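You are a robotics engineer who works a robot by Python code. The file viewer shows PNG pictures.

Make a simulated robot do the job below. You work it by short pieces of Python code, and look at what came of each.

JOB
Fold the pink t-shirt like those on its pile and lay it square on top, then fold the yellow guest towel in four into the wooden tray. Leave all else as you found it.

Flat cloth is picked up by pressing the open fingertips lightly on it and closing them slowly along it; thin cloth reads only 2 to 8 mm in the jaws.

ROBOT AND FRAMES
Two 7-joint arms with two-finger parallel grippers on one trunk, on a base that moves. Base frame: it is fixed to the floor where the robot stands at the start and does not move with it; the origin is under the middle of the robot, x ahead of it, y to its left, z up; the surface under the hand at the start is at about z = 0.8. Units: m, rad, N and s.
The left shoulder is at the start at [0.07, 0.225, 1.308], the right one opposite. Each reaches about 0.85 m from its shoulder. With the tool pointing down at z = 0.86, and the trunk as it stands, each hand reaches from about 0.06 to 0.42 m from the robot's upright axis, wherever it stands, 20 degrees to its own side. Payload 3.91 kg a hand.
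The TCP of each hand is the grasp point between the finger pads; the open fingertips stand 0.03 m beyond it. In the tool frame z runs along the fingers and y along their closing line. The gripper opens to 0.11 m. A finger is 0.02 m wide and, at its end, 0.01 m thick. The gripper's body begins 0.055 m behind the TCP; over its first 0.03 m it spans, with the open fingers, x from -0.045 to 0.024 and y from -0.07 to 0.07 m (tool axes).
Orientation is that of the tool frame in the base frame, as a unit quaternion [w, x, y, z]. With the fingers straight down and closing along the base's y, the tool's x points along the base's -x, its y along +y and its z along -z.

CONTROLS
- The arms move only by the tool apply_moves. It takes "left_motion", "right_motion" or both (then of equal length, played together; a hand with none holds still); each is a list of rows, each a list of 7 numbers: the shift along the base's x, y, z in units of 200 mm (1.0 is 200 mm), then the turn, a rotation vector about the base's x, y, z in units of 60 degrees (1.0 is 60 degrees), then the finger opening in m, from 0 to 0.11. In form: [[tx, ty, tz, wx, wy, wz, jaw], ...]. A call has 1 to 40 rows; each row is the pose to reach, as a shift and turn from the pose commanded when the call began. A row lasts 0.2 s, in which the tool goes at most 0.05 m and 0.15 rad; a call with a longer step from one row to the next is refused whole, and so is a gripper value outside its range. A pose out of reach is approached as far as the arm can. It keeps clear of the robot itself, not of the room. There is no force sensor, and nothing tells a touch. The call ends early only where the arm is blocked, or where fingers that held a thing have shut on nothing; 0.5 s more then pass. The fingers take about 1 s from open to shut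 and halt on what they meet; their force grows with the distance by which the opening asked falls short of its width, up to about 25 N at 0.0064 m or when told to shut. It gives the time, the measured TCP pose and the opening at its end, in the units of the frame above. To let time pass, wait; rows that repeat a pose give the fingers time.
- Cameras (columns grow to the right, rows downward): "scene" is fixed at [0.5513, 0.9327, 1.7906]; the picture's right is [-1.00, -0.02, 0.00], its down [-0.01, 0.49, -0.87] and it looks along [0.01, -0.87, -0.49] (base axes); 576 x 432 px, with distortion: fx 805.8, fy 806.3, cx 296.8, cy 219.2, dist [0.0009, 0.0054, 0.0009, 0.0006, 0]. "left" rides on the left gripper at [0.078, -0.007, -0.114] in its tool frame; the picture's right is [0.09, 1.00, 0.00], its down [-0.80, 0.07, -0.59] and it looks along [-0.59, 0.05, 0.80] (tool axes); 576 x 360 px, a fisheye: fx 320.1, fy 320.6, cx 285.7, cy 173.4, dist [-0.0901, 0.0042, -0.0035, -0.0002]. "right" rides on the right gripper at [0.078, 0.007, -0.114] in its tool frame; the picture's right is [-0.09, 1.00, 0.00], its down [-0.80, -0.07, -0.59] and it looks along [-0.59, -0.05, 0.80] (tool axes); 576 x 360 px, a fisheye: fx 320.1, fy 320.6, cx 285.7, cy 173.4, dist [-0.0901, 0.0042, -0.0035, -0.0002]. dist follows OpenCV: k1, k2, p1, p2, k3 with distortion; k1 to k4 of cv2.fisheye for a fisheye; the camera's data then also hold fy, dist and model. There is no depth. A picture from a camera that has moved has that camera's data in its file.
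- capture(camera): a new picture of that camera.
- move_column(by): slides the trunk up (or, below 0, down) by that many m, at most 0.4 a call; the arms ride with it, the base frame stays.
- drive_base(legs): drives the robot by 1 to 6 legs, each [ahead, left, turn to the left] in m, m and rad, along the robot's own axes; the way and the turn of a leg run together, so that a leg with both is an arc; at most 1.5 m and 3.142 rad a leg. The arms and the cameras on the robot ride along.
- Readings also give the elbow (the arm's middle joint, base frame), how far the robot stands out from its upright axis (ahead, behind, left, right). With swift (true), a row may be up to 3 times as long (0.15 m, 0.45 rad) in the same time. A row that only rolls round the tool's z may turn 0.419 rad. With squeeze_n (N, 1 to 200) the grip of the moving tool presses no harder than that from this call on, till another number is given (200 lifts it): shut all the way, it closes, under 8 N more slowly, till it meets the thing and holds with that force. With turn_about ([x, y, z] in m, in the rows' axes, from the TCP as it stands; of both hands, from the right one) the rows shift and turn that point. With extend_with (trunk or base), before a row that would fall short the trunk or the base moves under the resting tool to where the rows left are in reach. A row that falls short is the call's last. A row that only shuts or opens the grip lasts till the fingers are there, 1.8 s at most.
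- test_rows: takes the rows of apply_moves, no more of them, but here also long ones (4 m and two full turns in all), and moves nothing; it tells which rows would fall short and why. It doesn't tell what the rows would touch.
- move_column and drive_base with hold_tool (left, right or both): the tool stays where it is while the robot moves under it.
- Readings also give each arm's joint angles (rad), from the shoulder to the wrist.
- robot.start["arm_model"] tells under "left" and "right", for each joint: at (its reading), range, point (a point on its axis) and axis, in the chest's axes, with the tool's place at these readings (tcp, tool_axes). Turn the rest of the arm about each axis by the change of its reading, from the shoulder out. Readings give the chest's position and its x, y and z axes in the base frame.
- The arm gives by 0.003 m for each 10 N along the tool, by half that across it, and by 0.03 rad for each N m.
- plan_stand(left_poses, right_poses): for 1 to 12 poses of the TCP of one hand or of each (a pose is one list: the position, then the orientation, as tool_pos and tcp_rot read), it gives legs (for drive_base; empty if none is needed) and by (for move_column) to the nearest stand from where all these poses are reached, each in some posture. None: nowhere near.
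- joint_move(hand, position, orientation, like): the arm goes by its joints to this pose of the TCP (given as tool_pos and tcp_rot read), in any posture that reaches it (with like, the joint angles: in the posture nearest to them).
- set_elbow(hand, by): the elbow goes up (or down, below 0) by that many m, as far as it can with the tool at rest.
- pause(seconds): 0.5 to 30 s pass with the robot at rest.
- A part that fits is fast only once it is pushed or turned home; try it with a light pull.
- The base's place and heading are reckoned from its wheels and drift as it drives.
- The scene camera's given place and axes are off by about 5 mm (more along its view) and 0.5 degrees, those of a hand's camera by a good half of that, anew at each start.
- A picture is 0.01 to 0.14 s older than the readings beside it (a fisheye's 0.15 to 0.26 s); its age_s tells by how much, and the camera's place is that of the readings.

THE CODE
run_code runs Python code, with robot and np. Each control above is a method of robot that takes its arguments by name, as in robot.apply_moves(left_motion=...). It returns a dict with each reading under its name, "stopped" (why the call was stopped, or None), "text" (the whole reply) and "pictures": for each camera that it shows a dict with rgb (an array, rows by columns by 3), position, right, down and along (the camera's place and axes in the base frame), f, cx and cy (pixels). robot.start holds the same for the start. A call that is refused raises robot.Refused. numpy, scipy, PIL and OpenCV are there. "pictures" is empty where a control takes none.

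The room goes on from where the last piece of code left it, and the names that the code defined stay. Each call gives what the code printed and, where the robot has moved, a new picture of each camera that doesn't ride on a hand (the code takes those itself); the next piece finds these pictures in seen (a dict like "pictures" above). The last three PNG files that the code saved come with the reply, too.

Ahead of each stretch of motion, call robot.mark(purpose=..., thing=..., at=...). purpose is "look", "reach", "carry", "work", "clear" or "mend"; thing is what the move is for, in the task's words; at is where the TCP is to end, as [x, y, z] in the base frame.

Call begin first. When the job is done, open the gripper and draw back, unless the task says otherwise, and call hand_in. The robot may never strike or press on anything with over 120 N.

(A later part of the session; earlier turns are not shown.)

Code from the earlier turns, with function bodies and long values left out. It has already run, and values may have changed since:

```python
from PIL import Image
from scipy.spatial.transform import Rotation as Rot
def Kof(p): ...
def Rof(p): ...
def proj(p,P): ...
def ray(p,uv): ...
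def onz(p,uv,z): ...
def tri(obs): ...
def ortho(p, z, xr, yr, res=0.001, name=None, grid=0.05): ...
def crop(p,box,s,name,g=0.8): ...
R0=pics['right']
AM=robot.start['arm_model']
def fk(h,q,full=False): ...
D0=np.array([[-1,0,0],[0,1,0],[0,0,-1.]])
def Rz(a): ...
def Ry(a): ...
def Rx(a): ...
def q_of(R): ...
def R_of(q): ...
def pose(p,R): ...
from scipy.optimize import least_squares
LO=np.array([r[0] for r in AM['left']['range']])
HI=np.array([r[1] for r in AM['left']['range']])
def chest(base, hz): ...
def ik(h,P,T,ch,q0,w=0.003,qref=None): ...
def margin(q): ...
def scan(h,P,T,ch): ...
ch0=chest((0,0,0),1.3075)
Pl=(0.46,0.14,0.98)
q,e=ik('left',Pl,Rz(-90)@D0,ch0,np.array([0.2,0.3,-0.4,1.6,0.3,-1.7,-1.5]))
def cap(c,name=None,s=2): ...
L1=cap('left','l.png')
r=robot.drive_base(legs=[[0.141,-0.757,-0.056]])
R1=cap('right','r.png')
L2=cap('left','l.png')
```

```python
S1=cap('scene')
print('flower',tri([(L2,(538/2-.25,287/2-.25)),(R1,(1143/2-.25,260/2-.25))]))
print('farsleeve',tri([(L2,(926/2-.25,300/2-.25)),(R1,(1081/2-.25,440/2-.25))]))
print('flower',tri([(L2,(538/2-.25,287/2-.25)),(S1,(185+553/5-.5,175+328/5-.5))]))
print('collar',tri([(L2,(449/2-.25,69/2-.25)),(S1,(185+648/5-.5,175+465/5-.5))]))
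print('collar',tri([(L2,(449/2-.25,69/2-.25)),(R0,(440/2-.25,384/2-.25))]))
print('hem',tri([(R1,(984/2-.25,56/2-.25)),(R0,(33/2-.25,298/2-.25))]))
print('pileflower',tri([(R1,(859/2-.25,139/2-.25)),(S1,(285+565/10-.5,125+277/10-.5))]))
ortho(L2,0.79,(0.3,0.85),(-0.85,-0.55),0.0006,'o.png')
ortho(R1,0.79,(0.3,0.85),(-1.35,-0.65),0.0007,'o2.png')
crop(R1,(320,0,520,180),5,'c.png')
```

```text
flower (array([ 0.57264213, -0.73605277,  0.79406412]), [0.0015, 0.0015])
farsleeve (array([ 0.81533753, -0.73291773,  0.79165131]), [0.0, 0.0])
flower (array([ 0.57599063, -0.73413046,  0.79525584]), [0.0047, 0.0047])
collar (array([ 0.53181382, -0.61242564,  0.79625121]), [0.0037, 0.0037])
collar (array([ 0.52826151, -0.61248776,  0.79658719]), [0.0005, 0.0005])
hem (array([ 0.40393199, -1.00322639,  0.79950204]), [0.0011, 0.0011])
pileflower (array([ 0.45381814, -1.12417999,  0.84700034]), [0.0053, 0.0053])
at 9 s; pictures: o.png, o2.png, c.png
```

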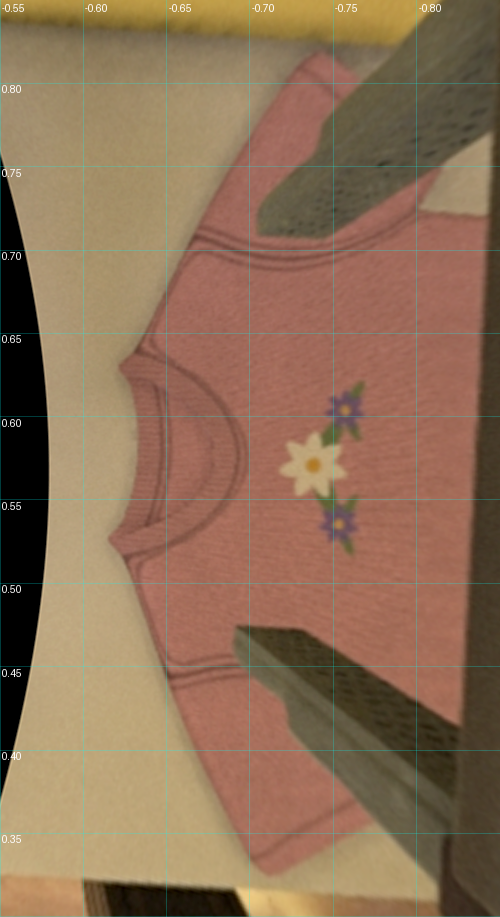

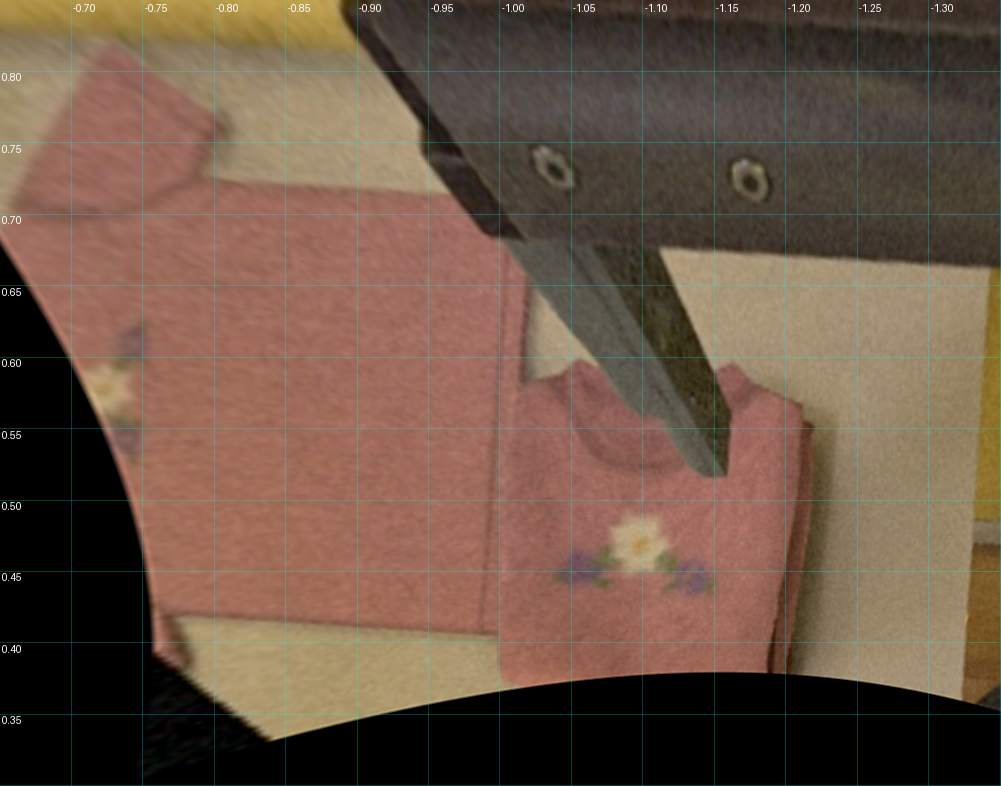

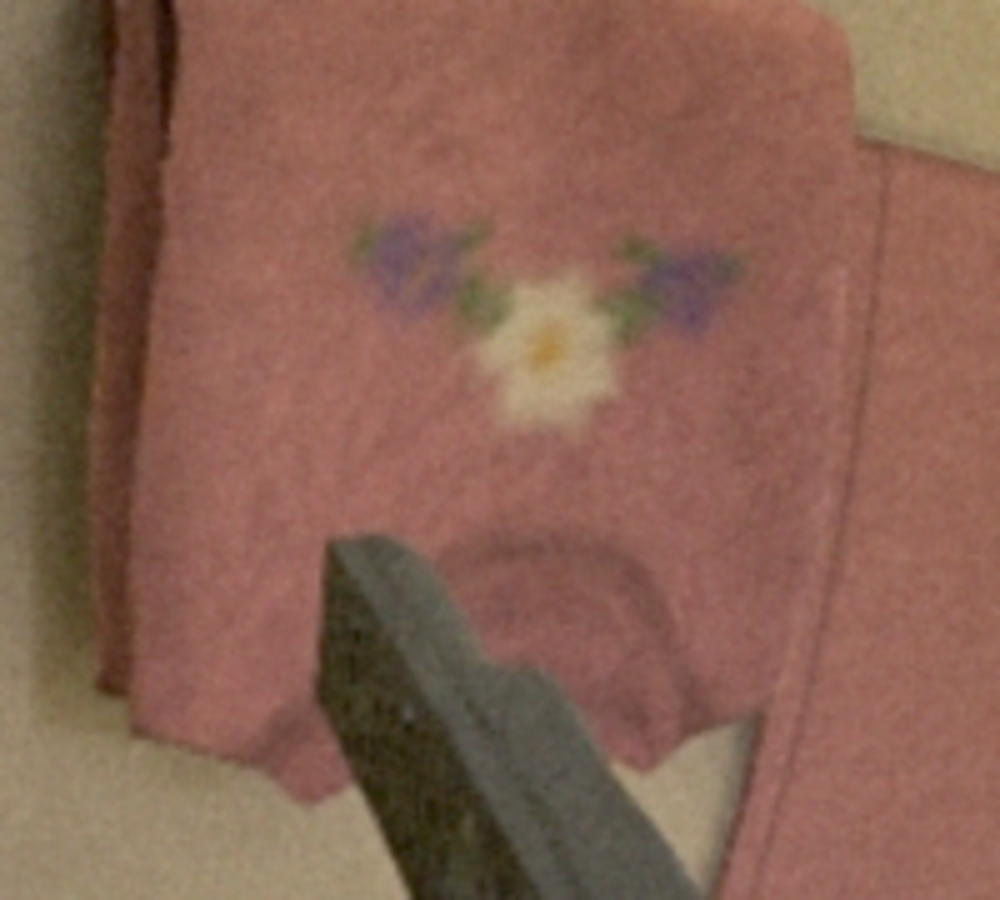

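```python
from scipy.interpolate import PchipInterpolator
from scipy.spatial.transform import Slerp
CMD={}; LAST={}
def sync(r,hands=('left','right'),jaw=False):
    for h in hands:
        j=r[h+'_grip_width'] if (jaw or h not in CMD) else CMD[h][2]
        CMD[h]=(np.array(r[h+'_tool_pos'],float),R_of(r[h+'_tcp_rot']),min(0.11,j))
    LAST.update(r)
sync(r)
def W(tip,R,jaw):  # waypoint given by the fingertips' middle
    return (np.array(tip,float)-0.03*R[:,2],R,jaw)
def tipof(w): return w[0]+0.03*w[1][:,2]
def build(paths,step=0.035,astep=0.12,n=None,smooth=True):
    hs=list(paths); m=len(paths[hs[0]])
    K={h:[CMD[h]]+list(paths[h]) for h in hs}
    ns=[]
    for i in range(m):
        st=step[i] if np.ndim(step) else step
        k=1
        for h in hs:
            a,b=K[h][i],K[h][i+1]
            k=max(k,np.linalg.norm(b[0]-a[0])/st,Rot.from_matrix(b[1]@a[1].T).magnitude()/astep)
        ns.append(int(np.ceil(k-1e-6)) if (n is None or n[i] is None) else n[i])
    T=np.r_[0,np.cumsum(ns)]; ts=np.arange(1,T[-1]+1); out={}
    for h in hs:
        tips=np.array([tipof(k) for k in K[h]])
        P=PchipInterpolator(T,tips)(ts) if (smooth and m>1) else np.array([np.interp(ts,T,tips[:,j]) for j in range(3)]).T
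        Rs=Slerp(T,Rot.from_matrix([k[1] for k in K[h]]))(ts).as_matrix()
        J=np.interp(ts,T,[k[2] for k in K[h]])
        out[h]=[(P[i]-0.03*Rs[i][:,2],Rs[i],float(J[i])) for i in range(len(ts))]
    return out
def rows_of(h,seq):
    p0,R0_,_=CMD[h]
    return [[float(x) for x in np.r_[(p-p0)/0.2,Rot.from_matrix(R@R0_.T).as_rotvec()/(np.pi/3),min(0.11,max(0,j))]] for p,R,j in seq]
def test(paths):
    return robot.test_rows(**{h+'_motion':rows_of(h,s) for h,s in paths.items()})['text']
def brief(r):
    for h in ('left','right'):
        R=R_of(r[h+'_tcp_rot']); p=np.array(r[h+'_tool_pos'])
        print(h,'tip',np.round(p+0.03*R[:,2],4),'err',np.round(p-CMD[h][0],4),'aerr',round(Rot.from_matrix(R@CMD[h][1].T).magnitude(),3),'jaw',r[h+'_grip_width'],'q',r[h+'_joint angles'],'el',r[h+'_elbow'])
    print('t',r['t'],'stopped',r['stopped'],'chest',r['chest position'],'base',r['robot x, y, heading'])
def play(seqs,quiet=False,**kw):
    N=len(next(iter(seqs.values())))
    for a in range(0,N,40):
        r=robot.apply_moves(**{h+'_motion':rows_of(h,s[a:a+40]) for h,s in seqs.items()},**kw)
        for h,s in seqs.items(): CMD[h]=s[a:a+40][-1]
        LAST.update(r)
        if r['stopped']:
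            print(r['text']); sync(r,tuple(seqs)); return r
    if not quiet: brief(r)
    return r
def go(paths,step=0.035,astep=0.12,n=None,smooth=True,quiet=False,**kw): return play(build(paths,step,astep,n,smooth),quiet,**kw)
TH=-3.3
U=Rz(TH)@[1,0,0];V=Rz(TH)@[0,1,0];Z=np.array([0,0,1.])
def ori(yaw,fwd=0,side=0): # yaw from the table's axes; fwd: fingers point toward the wall; side: toward +y
    return Rz(TH)@Rx(side)@Ry(-fwd)@Rz(yaw)@D0
ZT=0.793
gl=np.array([0.661,-0.663,ZT]); gr=np.array([0.643,-0.998,ZT])
def pth(g,yaw):
    return [W(g+0.06*Z,ori(yaw),0.04),W(g,ori(yaw),0.04),W(g+0.15*Z+0.01*U,ori(yaw,15),0),W(g+0.35*Z+0.1*U,ori(yaw,35),0),W(g+0.18*Z-0.08*U,ori(yaw,35),0),W(g+0.015*Z-0.25*U,ori(yaw,30),0)]
print(test({'left':pth(gl,-90),'right':pth(gr,90)}))
```

```text
every row is in reach
at 9 s; pictures: scene
```

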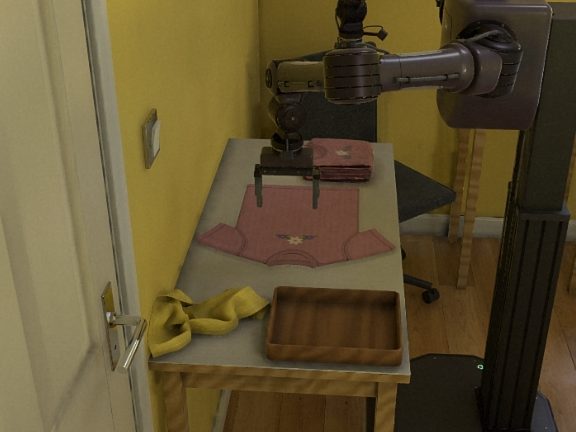

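```python
robot.mark(purpose='reach',thing='pink t-shirt',at=list(gl+0.03*Z))
r=go({'left':[W(gl+0.05*Z,ori(-90),0.04)],'right':[W(gr+0.05*Z,ori(90),0.04)]},step=0.03)
L3=cap('left','l.png');R2=cap('right','r.png')
a=ortho(L3,0.795,(0.52,0.8),(-0.78,-0.58),0.0004,grid=0.02);b=ortho(R2,0.795,(0.52,0.8),(-1.08,-0.88),0.0004,grid=0.02)
def hcat(ims,name):
    I=Image.new('RGB',(sum(i.width for i in ims),max(i.height for i in ims)));x=0
    for i in ims: I.paste(i,(x,0));x+=i.width
    I.save(name)
hcat([a,b],'o.png')
```

```text
left tip [ 0.6458 -0.6576  0.866 ] err [-0.0153  0.0054  0.023 ] aerr 0.006 jaw 0.0552 q [1.531, 0.396, -2.009, 1.388, -1.114, 0.037, 1.011] el [0.492, -0.446, 1.287]
right tip [ 0.5846 -1.0679  0.883 ] err [-0.0584 -0.07    0.04  ] aerr 0.403 jaw 0.0546 q [-1.145, 2.552, 0.412, 1.695, -0.632, 0.25, 1.417] el [0.404, -1.1509, 1.395]
t 12.0 stopped None chest [0.1255, -0.7491, 1.3069] base [0.118, -0.7505, -0.063]
at 12 s; pictures: scene, l.png, r.png, o.png
```

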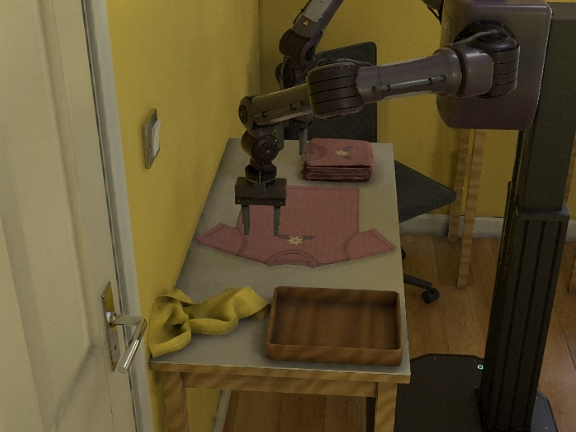

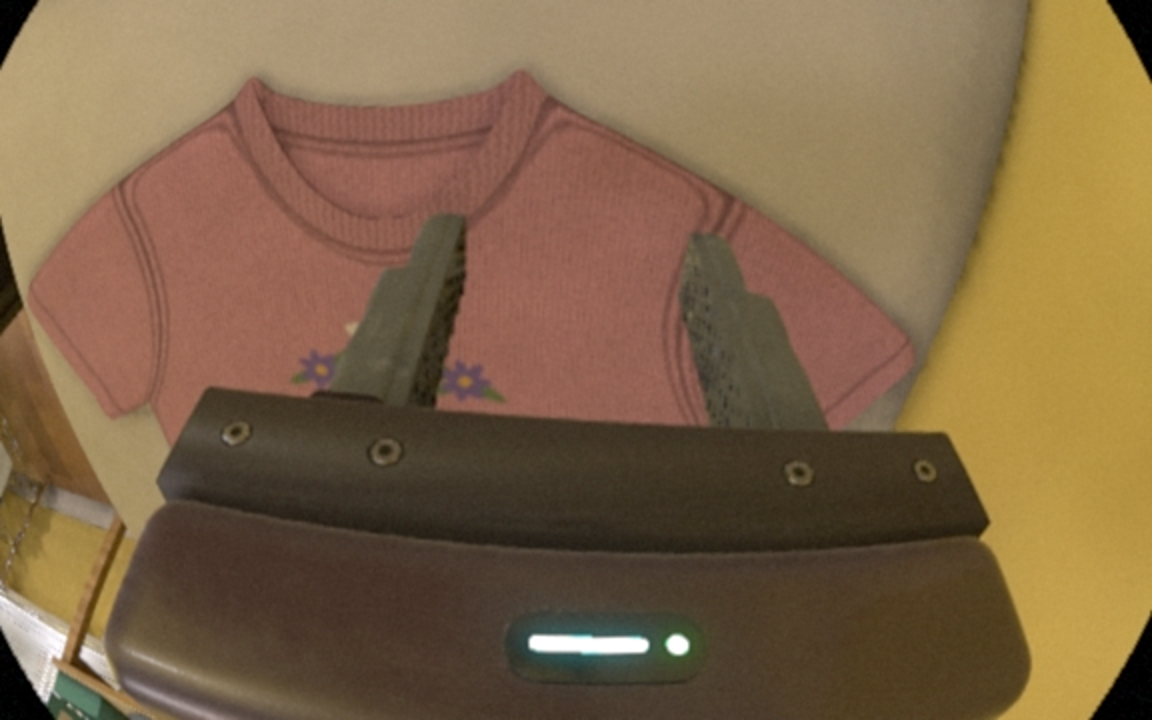

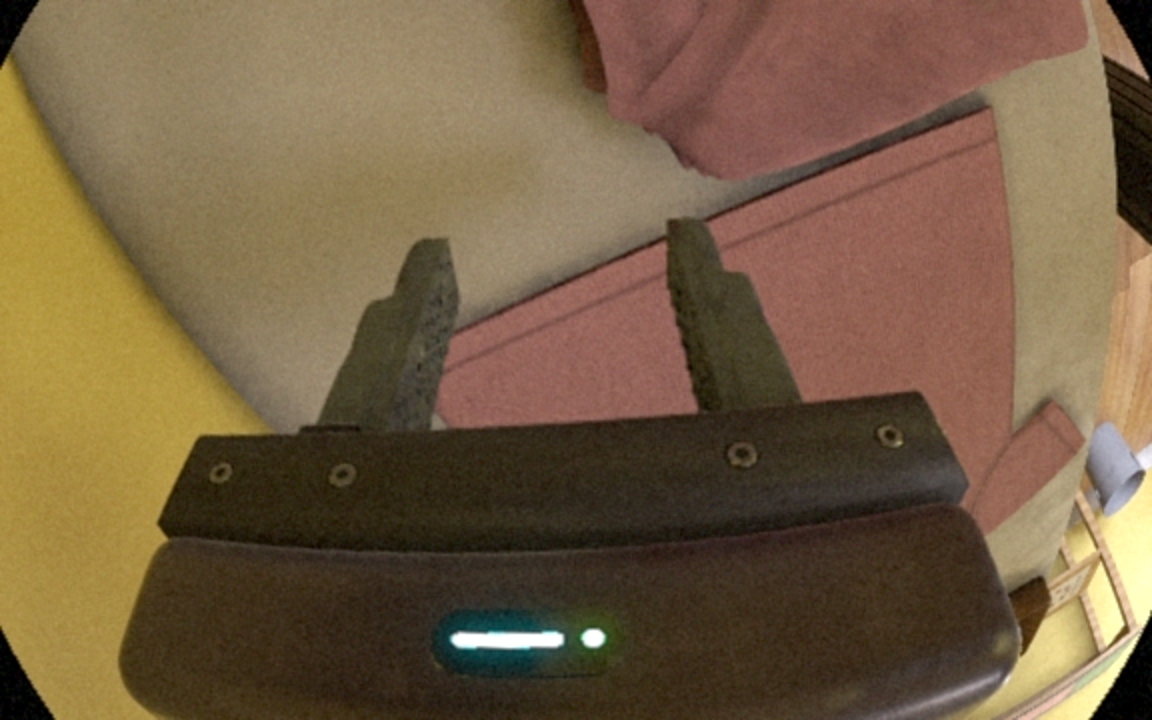

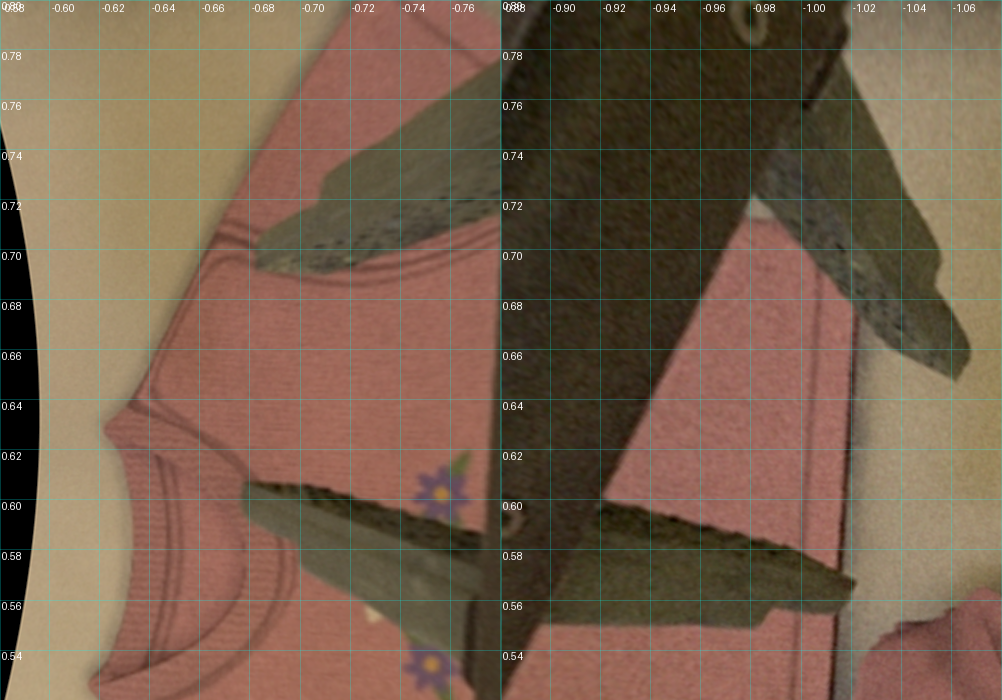

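```python
print(r['text']); sync(r)
def chnow():
    return np.array(LAST['chest position']),Rz(np.degrees(LAST['robot x, y, heading'][2]))
def fkw(h,q):
    c,Rc=chnow(); P,T,pts,_=fk(h,q,True); return c+Rc@P,Rc@T,c+pts@Rc.T
q0=np.array(r['right_joint angles'])
print(fkw('right',q0)[0],r['right_tool_pos'])
for tip in [(0.56,-1.03,0.96),(0.62,-1.0,0.93)]:
    w=W(tip,ori(90),0.04)
    q1,e=ik('right',w[0],w[1],chnow(),np.array([1.6,0.7,-2.0,1.6,-1.1,0.04,1.1])); print(np.round(q1,2),e)
    for s in np.linspace(0,1,7):
        P,T,pts=fkw('right',q0+(q1-q0)*s); print('  ',np.round(P+0.03*T[:,2],3),np.round(T[:,2],2),np.round(pts[3],2))
```

```text
t: 12.0
left_tool_pos: [0.6457, -0.6576, 0.896]
left_tcp_rot: [0.001, 0.728, 0.685, 0.002]
left_grip_width: 0.0552
left_joint angles: [1.531, 0.396, -2.009, 1.388, -1.114, 0.037, 1.011]
left_elbow: [0.492, -0.446, 1.287]
right_tool_pos: [0.5846, -1.068, 0.913]
right_tcp_rot: [0.0, -0.527, 0.85, 0.001]
right_grip_width: 0.0546
right_joint angles: [-1.145, 2.552, 0.412, 1.695, -0.632, 0.25, 1.417]
right_elbow: [0.404, -1.1509, 1.395]
right hand out of reach, approached as far as the arm can: row 11 (row 11: joint 1, 2 at its end (1 is at the shoulder); short by 0.017 m and 0.07 rad)
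left joints allow a turn about the tool's z of: [4.189, -2.094]
right joints allow a turn about the tool's z of: [1.571, -4.363]
trunk travel left (down, up): [-0.802, 0.138]
robot x, y, heading: [0.118, -0.7505, -0.063]
stands out: [0.58, 0.26, 0.4, 0.46]
chest position: [0.1255, -0.7491, 1.3069]
chest axes: [[0.9981, -0.0609, -0.0047], [0.0609, 0.9981, 0.0008], [0.0046, -0.001, 1.0]]
[ 0.58316296 -1.06701693  0.91745011] [0.5846, -1.068, 0.913]
[ 1.77  0.92 -2.02  1.84 -1.26  0.05  0.9 ] 2.01505147517928e-05
   [ 0.583 -1.067  0.887] [ 0.01 -0.   -1.  ] [ 0.41 -1.15  1.4 ]
   [ 0.555 -1.276  0.984] [ 0.11 -0.19 -0.98] [ 0.3  -1.21  1.45]
   [ 0.471 -1.339  0.981] [ 0.11 -0.13 -0.99] [ 0.2  -1.25  1.42]
   [ 0.447 -1.271  0.918] [ 0.12  0.09 -0.99] [ 0.16 -1.27  1.35]
   [ 0.485 -1.141  0.888] [ 0.08  0.29 -0.95] [ 0.2  -1.27  1.28]
   [ 0.525 -1.039  0.908] [-0.01  0.28 -0.96] [ 0.29 -1.25  1.27]
   [ 0.56 -1.03  0.96] [-0. -0. -1.] [ 0.36 -1.21  1.34]
[ 1.69  0.68 -2.04  1.56 -1.18  0.1   0.87] 1.3749134455003146e-05
   [ 0.583 -1.067  0.887] [ 0.01 -0.   -1.  ] [ 0.41 -1.15  1.4 ]
   [ 0.557 -1.29   0.978] [ 0.12 -0.18 -0.98] [ 0.29 -1.22  1.44]
   [ 0.469 -1.355  0.957] [ 0.12 -0.09 -0.99] [ 0.2  -1.26  1.4 ]
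   [ 0.454 -1.272  0.876] [ 0.13  0.16 -0.98] [ 0.17 -1.28  1.31]
   [ 0.506 -1.123  0.84 ] [ 0.07  0.36 -0.93] [ 0.23 -1.26  1.24]
   [ 0.561 -1.009  0.865] [-0.04  0.33 -0.94] [ 0.33 -1.23  1.25]
   [ 0.62 -1.    0.93] [ 0. -0. -1.] [ 0.41 -1.16  1.33]
at 12 s; pictures: none, as the robot has not moved
```

```python
def play(seqs,quiet=False,**kw):
    N=len(next(iter(seqs.values())))
    for a in range(0,N,40):
        r=robot.apply_moves(**{h+'_motion':rows_of(h,s[a:a+40]) for h,s in seqs.items()},**kw)
        for h,s in seqs.items(): CMD[h]=s[a:a+40][-1]
        LAST.update(r)
        if r['stopped'] or 'short by' in r['text'] or 'out of reach' in r['text']:
            print(r['text']); sync(r,tuple(seqs)); raise RuntimeError('call ended early')
    if not quiet: brief(r)
    return r
def testseq(seqs):
    out=[]
    N=len(next(iter(seqs.values())))
    idx=np.unique(np.round(np.linspace(0,N-1,min(N,40))).astype(int))
    return robot.test_rows(**{h+'_motion':rows_of(h,[s[i] for i in idx]) for h,s in seqs.items()})['text']
robot.mark(purpose='mend',thing='pink t-shirt',at=[0.58,-1.02,1.02])
c=CMD['right']
go({'right':[(c[0]+0.045*Z,c[1],0.04)]},quiet=True)
w=W((0.58,-1.02,0.99),ori(90),0.04)
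q1,e=ik('right',w[0],w[1],chnow(),np.array([1.7,0.7,-2.0,1.7,-1.2,0.04,1.0])); print(np.round(q1,2),e)
q0=np.array(LAST['right_joint angles'])
print([round(float((lambda P,T,_:P+0.03*T[:,2])(*fkw('right',q0+(q1-q0)*s))[2]),3) for s in np.linspace(0,1,9)])
r=robot.joint_move(hand='right',position=[float(x) for x in w[0]],orientation=q_of(w[1]),like=[float(x) for x in q1])
sync(r,('right',)); brief(r)
R3=cap('right','r.png')
sq=build({'left':pth(gl,-90),'right':pth(gr,90)})
print(testseq(sq))
```

```text
[ 1.82  0.86 -1.99  1.78 -1.31  0.12  0.9 ] 1.0952834163554667e-05
[0.932, 0.997, 1.012, 0.98, 0.937, 0.916, 0.923, 0.948, 0.99]
left tip [ 0.6458 -0.6576  0.8658] err [ 0.      0.     -0.0002] aerr 0.0 jaw 0.0552 q [1.531, 0.396, -2.011, 1.388, -1.114, 0.037, 1.011] el [0.492, -0.446, 1.287]
right tip [ 0.5807 -1.0202  0.9903] err [0. 0. 0.] aerr 0.0 jaw 0.0396 q [1.864, 0.855, -2.026, 1.805, -1.299, 0.133, 0.923] el [0.366, -1.203, 1.359]
t 19.3 stopped None chest [0.1255, -0.7489, 1.3067] base [0.118, -0.7505, -0.063]
every row is in reach
at 19 s; pictures: scene, r.png
```

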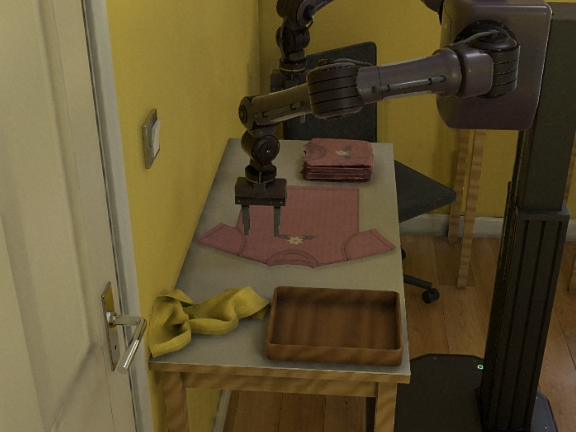

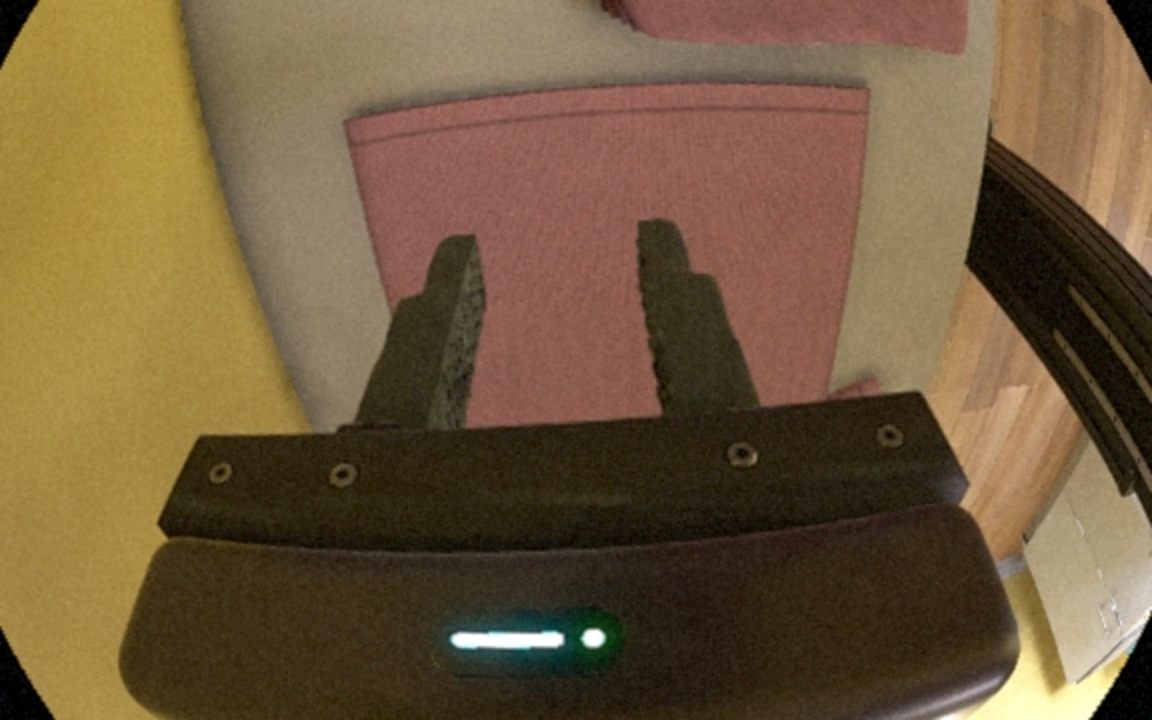

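```python
h=lambda u,v:(u/2-.25,v/2-.25)
print('hem near',tri([(R3,h(869,88)),(R2,h(990,107)),(R1,h(984,56))]))
print('hem near',tri([(R3,h(869,88)),(R2,h(990,107))]))
print('collar n',tri([(L2,h(449,69)),(L3,h(253,77))]))
print('collar f',tri([(L2,h(664,86)),(L3,h(523,70))]))
print('violet f',tri([(L2,h(597,317)),(L3,h(465,381))]))
print('violet n',tri([(L2,h(477,309)),(L3,h(320,369))]))
print(onz(R3,[h(869,88),h(344,121)],0.795))
print(onz(L3,[h(253,77),h(523,70),h(30,290),h(915,352)],0.795))
print('pile corner',tri([(R3,h(962,52)),(R2,h(1086,44))]))
print('pile corner',tri([(R3,h(655,38)),(R2,h(725,179)),(R1,h(946,284))]))
```

```text
hem near (array([ 0.40674247, -1.00632697,  0.79919816]), [0.0034, 0.0009, 0.0035])
hem near (array([ 0.41426769, -1.01252718,  0.81061566]), [0.0003, 0.0003])
collar n (array([ 0.52822167, -0.61384668,  0.79739579]), [0.001, 0.001])
collar f (array([ 0.62942662, -0.61989393,  0.79882626]), [0.0007, 0.0007])
violet f (array([ 0.6040365 , -0.74812241,  0.80407186]), [0.0007, 0.0007])
violet n (array([ 0.53853403, -0.74447376,  0.80402235]), [0.0003, 0.0003])
[[ 0.40647957 -1.00848648  0.795     ]
 [ 0.71099768 -1.02664611  0.795     ]]
[[ 0.5267378  -0.61527715  0.795     ]
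 [ 0.62909839 -0.62141226  0.795     ]
 [ 0.33314428 -0.70375037  0.795     ]
 [ 0.8140443  -0.73537669  0.795     ]]
pile corner (array([ 0.3796557 , -1.04753818,  0.85893269]), [0.0013, 0.0013])
pile corner (array([ 0.54001671, -1.05314833,  0.85030902]), [0.0022, 0.0008, 0.0029])
at 19 s; pictures: none, as the robot has not moved
```

```python
gl=np.array([0.661,-0.661,0.805]); gr=np.array([0.643,-1.002,0.805])
robot.mark(purpose='reach',thing='pink t-shirt',at=[0.661,-0.661,0.826])
r=go({'left':[W(gl+0.03*Z,ori(-90),0.04),W(gl,ori(-90),0.04)],'right':[W(gr+0.03*Z,ori(90),0.04),W(gr,ori(90),0.04)]},step=[0.03,0.01])
def lag(r,h): return r[h+'_tool_pos'][2]-CMD[h][0][2]
def touch(hands,base,thr=0.0009,dz=0.002,nmax=8):
    act=list(hands)
    for i in range(nmax):
        r=play({h:[(CMD[h][0]-dz*Z,CMD[h][1],CMD[h][2])] for h in act},quiet=True)
        print({h:(round(float(tipof(CMD[h])[2]),4),round(float(lag(r,h)-base[h]),4)) for h in hands})
        act=[h for h in act if lag(r,h)-base[h]<thr]
        if not act: break
    return r
b={h:lag(r,h) for h in ('left','right')}
if max(b.values())<0.001: r=touch(['left','right'],b)
brief(r)
L4=cap('left','l.png');R4=cap('right','r.png')
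```

```text
left tip [ 0.6611 -0.6609  0.8053] err [0.0001 0.     0.0003] aerr 0.006 jaw 0.0402 q [1.417, 0.286, -2.073, 1.162, -1.009, 0.065, 0.944] el [0.494, -0.477, 1.253]
right tip [ 0.6428 -1.0018  0.8049] err [-0.0002  0.0003 -0.0001] aerr 0.003 jaw 0.0396 q [1.445, 0.508, -2.115, 1.227, -0.962, 0.08, 0.778] el [0.434, -1.123, 1.263]
t 21.9 stopped None chest [0.1261, -0.7488, 1.3068] base [0.118, -0.7505, -0.063]
{'left': (0.803, -0.0001), 'right': (0.803, -0.0001)}
{'left': (0.801, 0.0011), 'right': (0.801, 0.0014)}
left tip [ 0.6608 -0.6614  0.8024] err [-0.0002 -0.0005  0.0014] aerr 0.006 jaw 0.0402 q [1.41, 0.279, -2.075, 1.152, -1.004, 0.065, 0.941] el [0.494, -0.479, 1.251]
right tip [ 0.6431 -1.0015  0.8023] err [0.0001 0.0006 0.0013] aerr 0.006 jaw 0.0396 q [1.44, 0.501, -2.117, 1.215, -0.956, 0.086, 0.766] el [0.435, -1.122, 1.261]
t 22.9 stopped None chest [0.1254, -0.7486, 1.3069] base [0.118, -0.7505, -0.063]
at 23 s; pictures: scene, l.png, r.png
```

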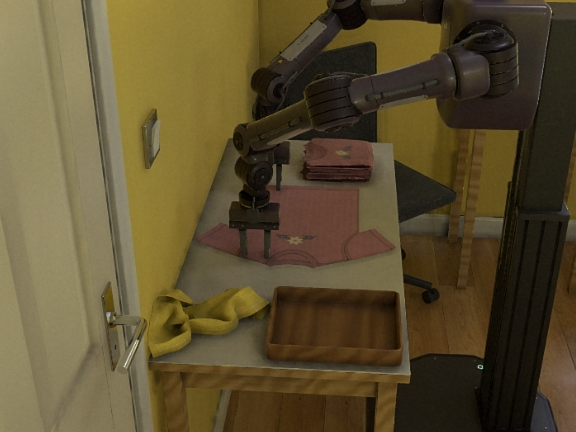

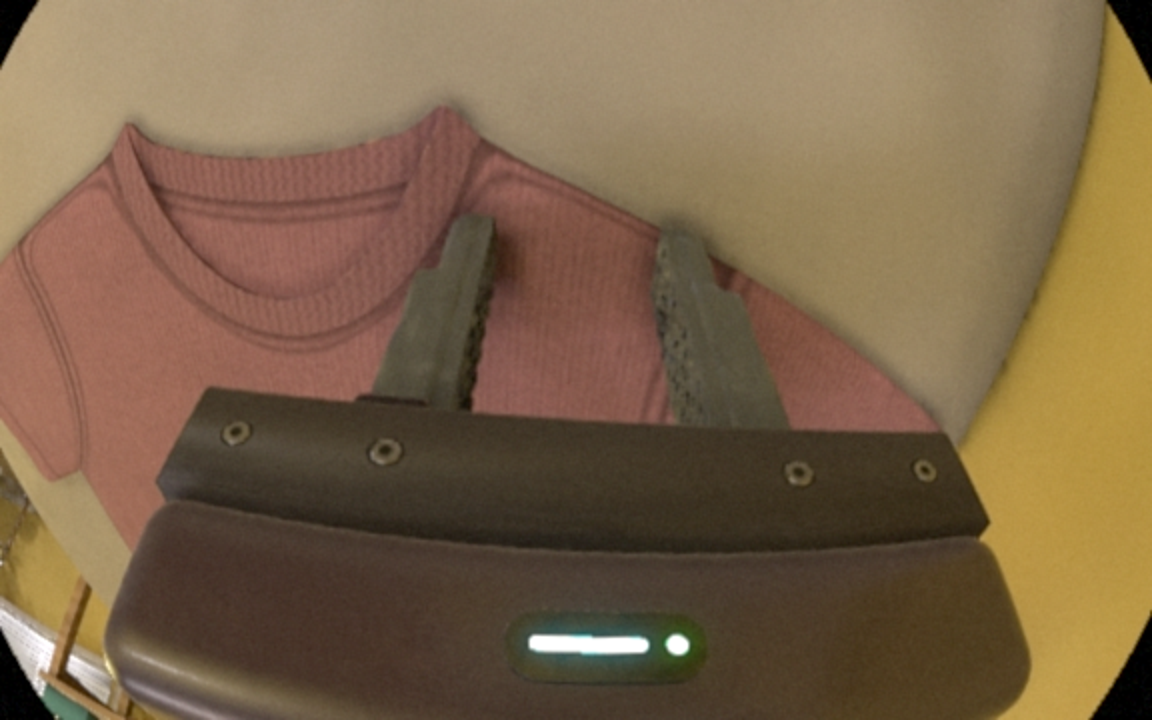

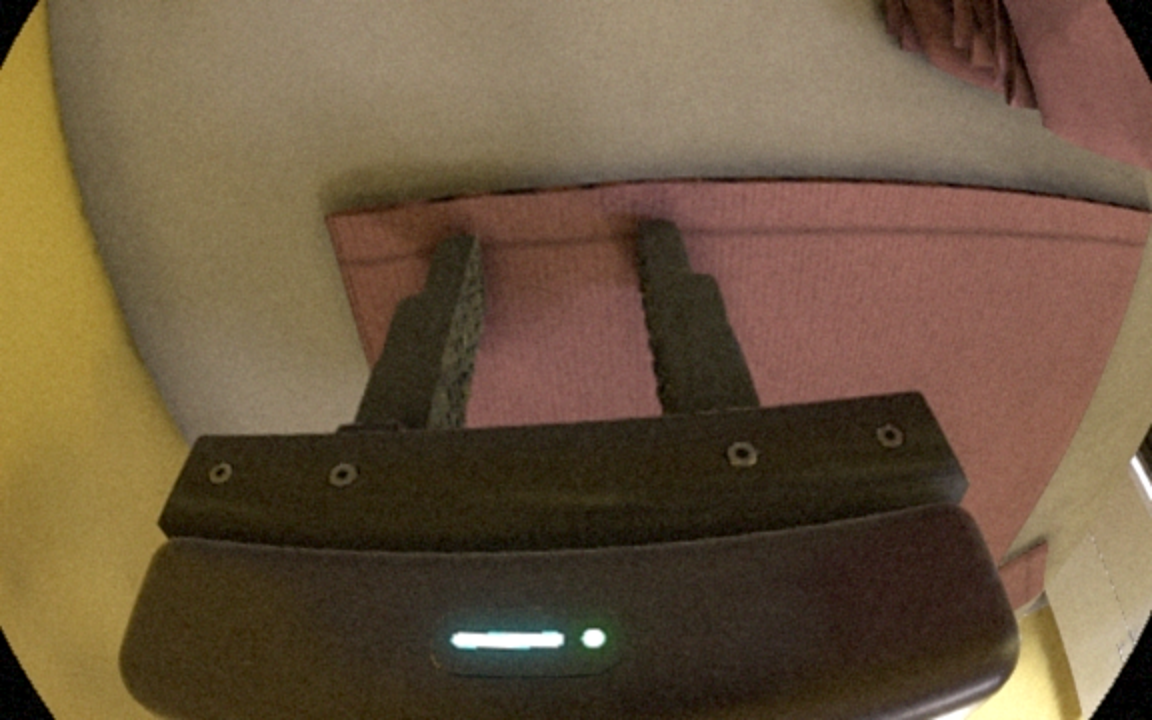

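```python
def close(hands,step=0.005,**kw):
    j0=max(CMD[h][2] for h in hands); n=int(np.floor(j0/step+1e-6))
    return play({h:[(CMD[h][0],CMD[h][1],CMD[h][2]*(1-(i+1)/n)) for i in range(n)] for h in hands},**kw)
robot.mark(purpose='work',thing='pink t-shirt',at=[0.661,-0.661,0.88])
r=close(['left','right'])
r=go({'left':[W(gl+0.05*Z,ori(-90),0)],'right':[W(gr+0.05*Z,ori(90),0)]},step=0.015)
L5=cap('left','l.png');R5=cap('right','r.png')
```

```text
left tip [ 0.6607 -0.6614  0.8025] err [-0.0003 -0.0004  0.0015] aerr 0.006 jaw 0.0054 q [1.408, 0.281, -2.073, 1.148, -1.004, 0.068, 0.937] el [0.494, -0.479, 1.25]
right tip [ 0.6433 -1.0012  0.8023] err [0.0001 0.0009 0.0013] aerr 0.007 jaw 0.0035 q [1.438, 0.504, -2.114, 1.22, -0.953, 0.077, 0.768] el [0.434, -1.123, 1.261]
t 31.6 stopped None chest [0.1252, -0.7485, 1.3068] base [0.118, -0.7505, -0.063]
left tip [ 0.6605 -0.661   0.8558] err [-0.0005  0.0001  0.0008] aerr 0.006 jaw 0.0051 q [1.508, 0.349, -2.019, 1.286, -1.098, 0.068, 0.976] el [0.495, -0.459, 1.28]
right tip [ 0.6428 -1.0018  0.855 ] err [-0.0003  0.0003 -0.    ] aerr 0.006 jaw 0.0035 q [1.559, 0.564, -2.105, 1.349, -1.037, 0.094, 0.81] el [0.429, -1.138, 1.294]
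t 32.8 stopped None chest [0.1257, -0.7488, 1.307] base [0.118, -0.7505, -0.063]
at 33 s; pictures: scene, l.png, r.png
```

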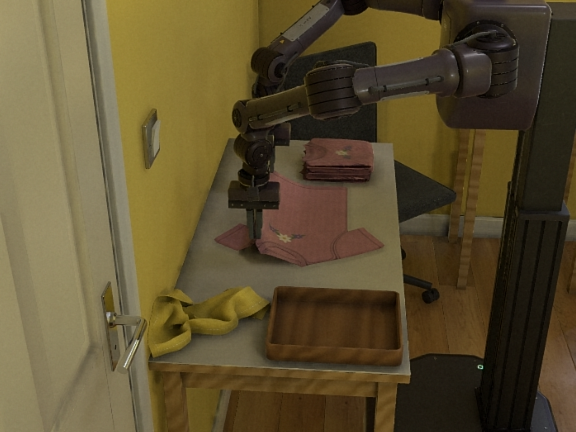

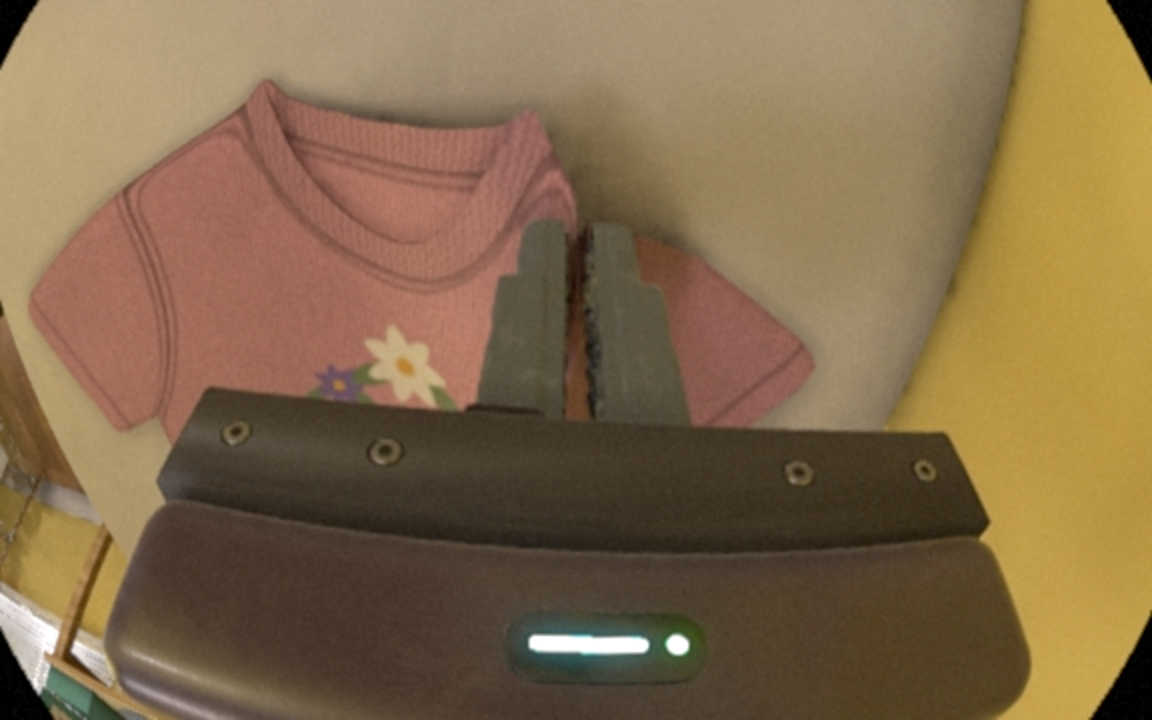

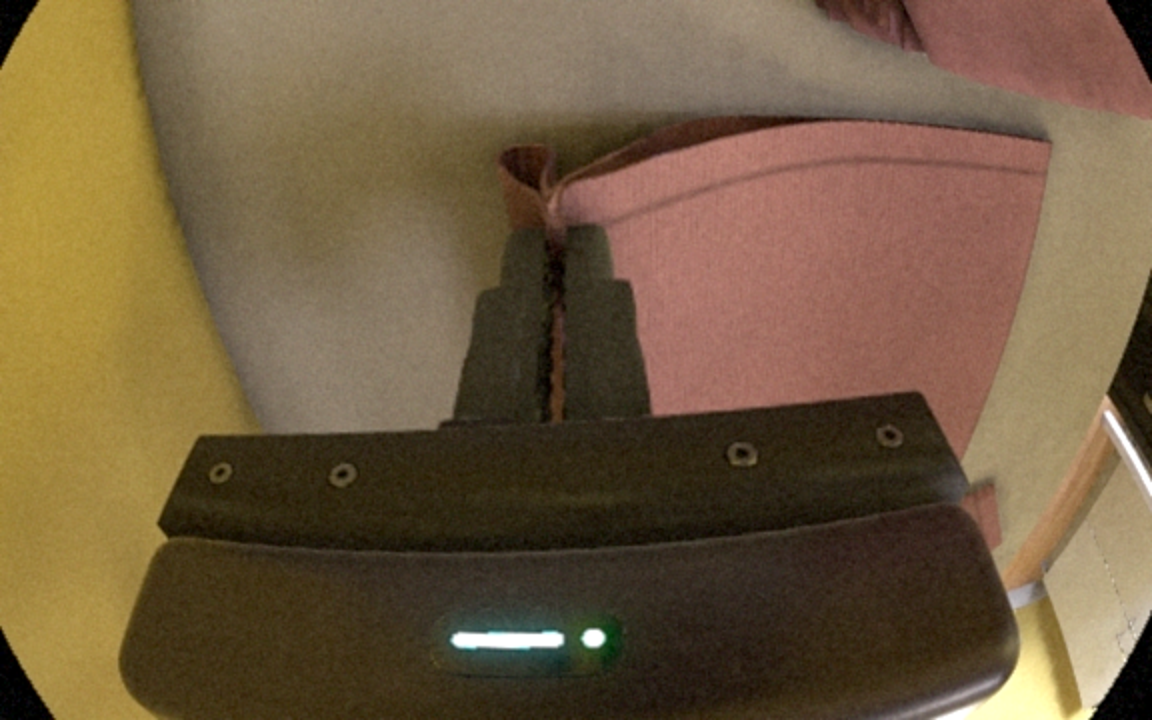

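```python
crop(R5,(235,45,415,135),6,'c.png',0.6); crop(L5,(220,40,400,150),6,'c2.png',0.7)
```

```text
at 33 s; pictures: c.png, c2.png
```

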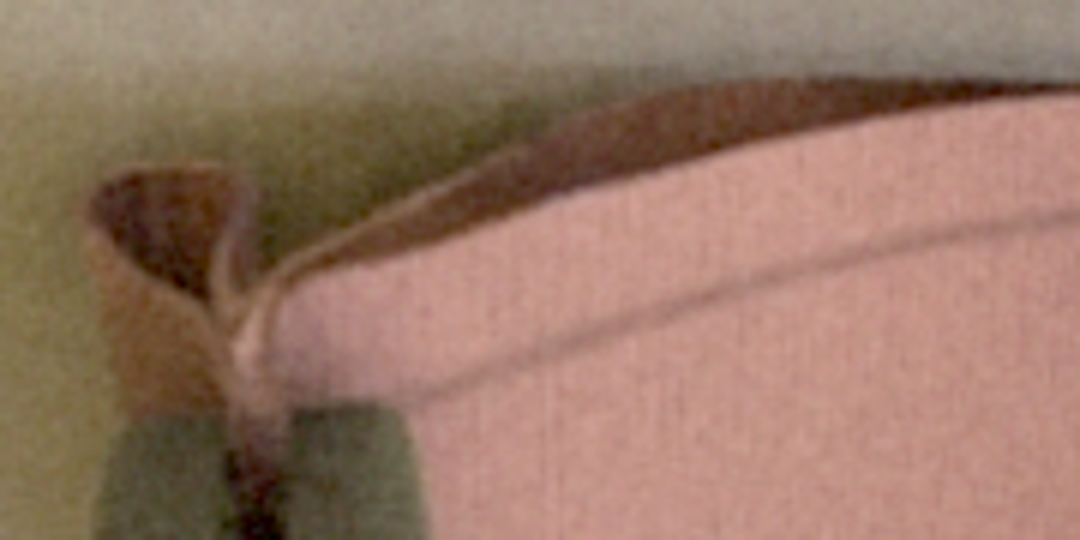

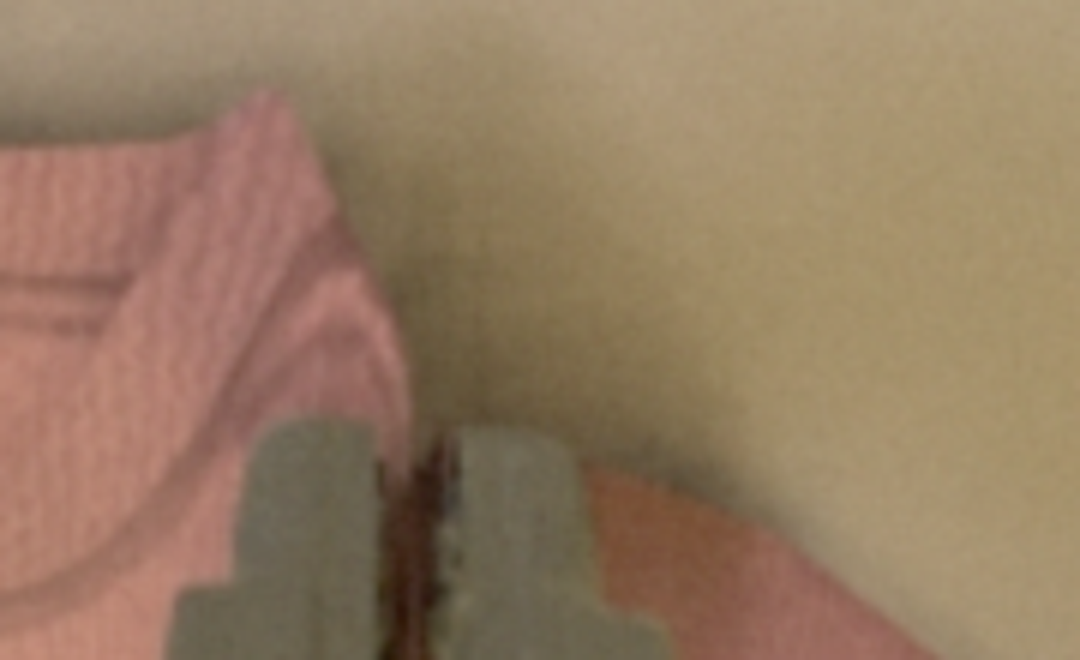

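```python
ZT=0.800
gl[2]=gr[2]=ZT
def both(lst):  # (du,dv,dz,fwd,jaw) from the two grasp points
    return {'left':[W(gl+a*U+b*V+c*Z,ori(-90,f),j) for a,b,c,f,j in lst],'right':[W(gr+a*U+b*V+c*Z,ori(90,f),j) for a,b,c,f,j in lst]}
robot.mark(purpose='work',thing='pink t-shirt',at=[0.745,-0.64,1.165])
sq=build(both([(0.03,0.01,0.2,15,0),(0.1,0.025,0.34,30,0)]),step=0.025)
print(testseq(sq))
r=play(sq)
S=cap('scene');crop(S,(150,20,420,300),4,'c.png')
L6=cap('left','l.png');R6=cap('right','r.png')
```

```text
every row is in reach
left tip [ 0.7626 -0.6419  1.1405] err [ 0.0004 -0.0002  0.0005] aerr 0.005 jaw 0.0047 q [1.988, 0.578, -1.845, 1.604, -1.243, -0.101, 1.026] el [0.453, -0.395, 1.408]
right tip [ 0.7445 -0.9826  1.1394] err [ 0.0001  0.0002 -0.0007] aerr 0.007 jaw 0.0034 q [2.028, 0.705, -1.909, 1.642, -1.189, -0.086, 0.925] el [0.383, -1.169, 1.407]
t 36.5 stopped None chest [0.1258, -0.7487, 1.3067] base [0.118, -0.7505, -0.063]
at 37 s; pictures: scene, c.png, l.png, r.png
```

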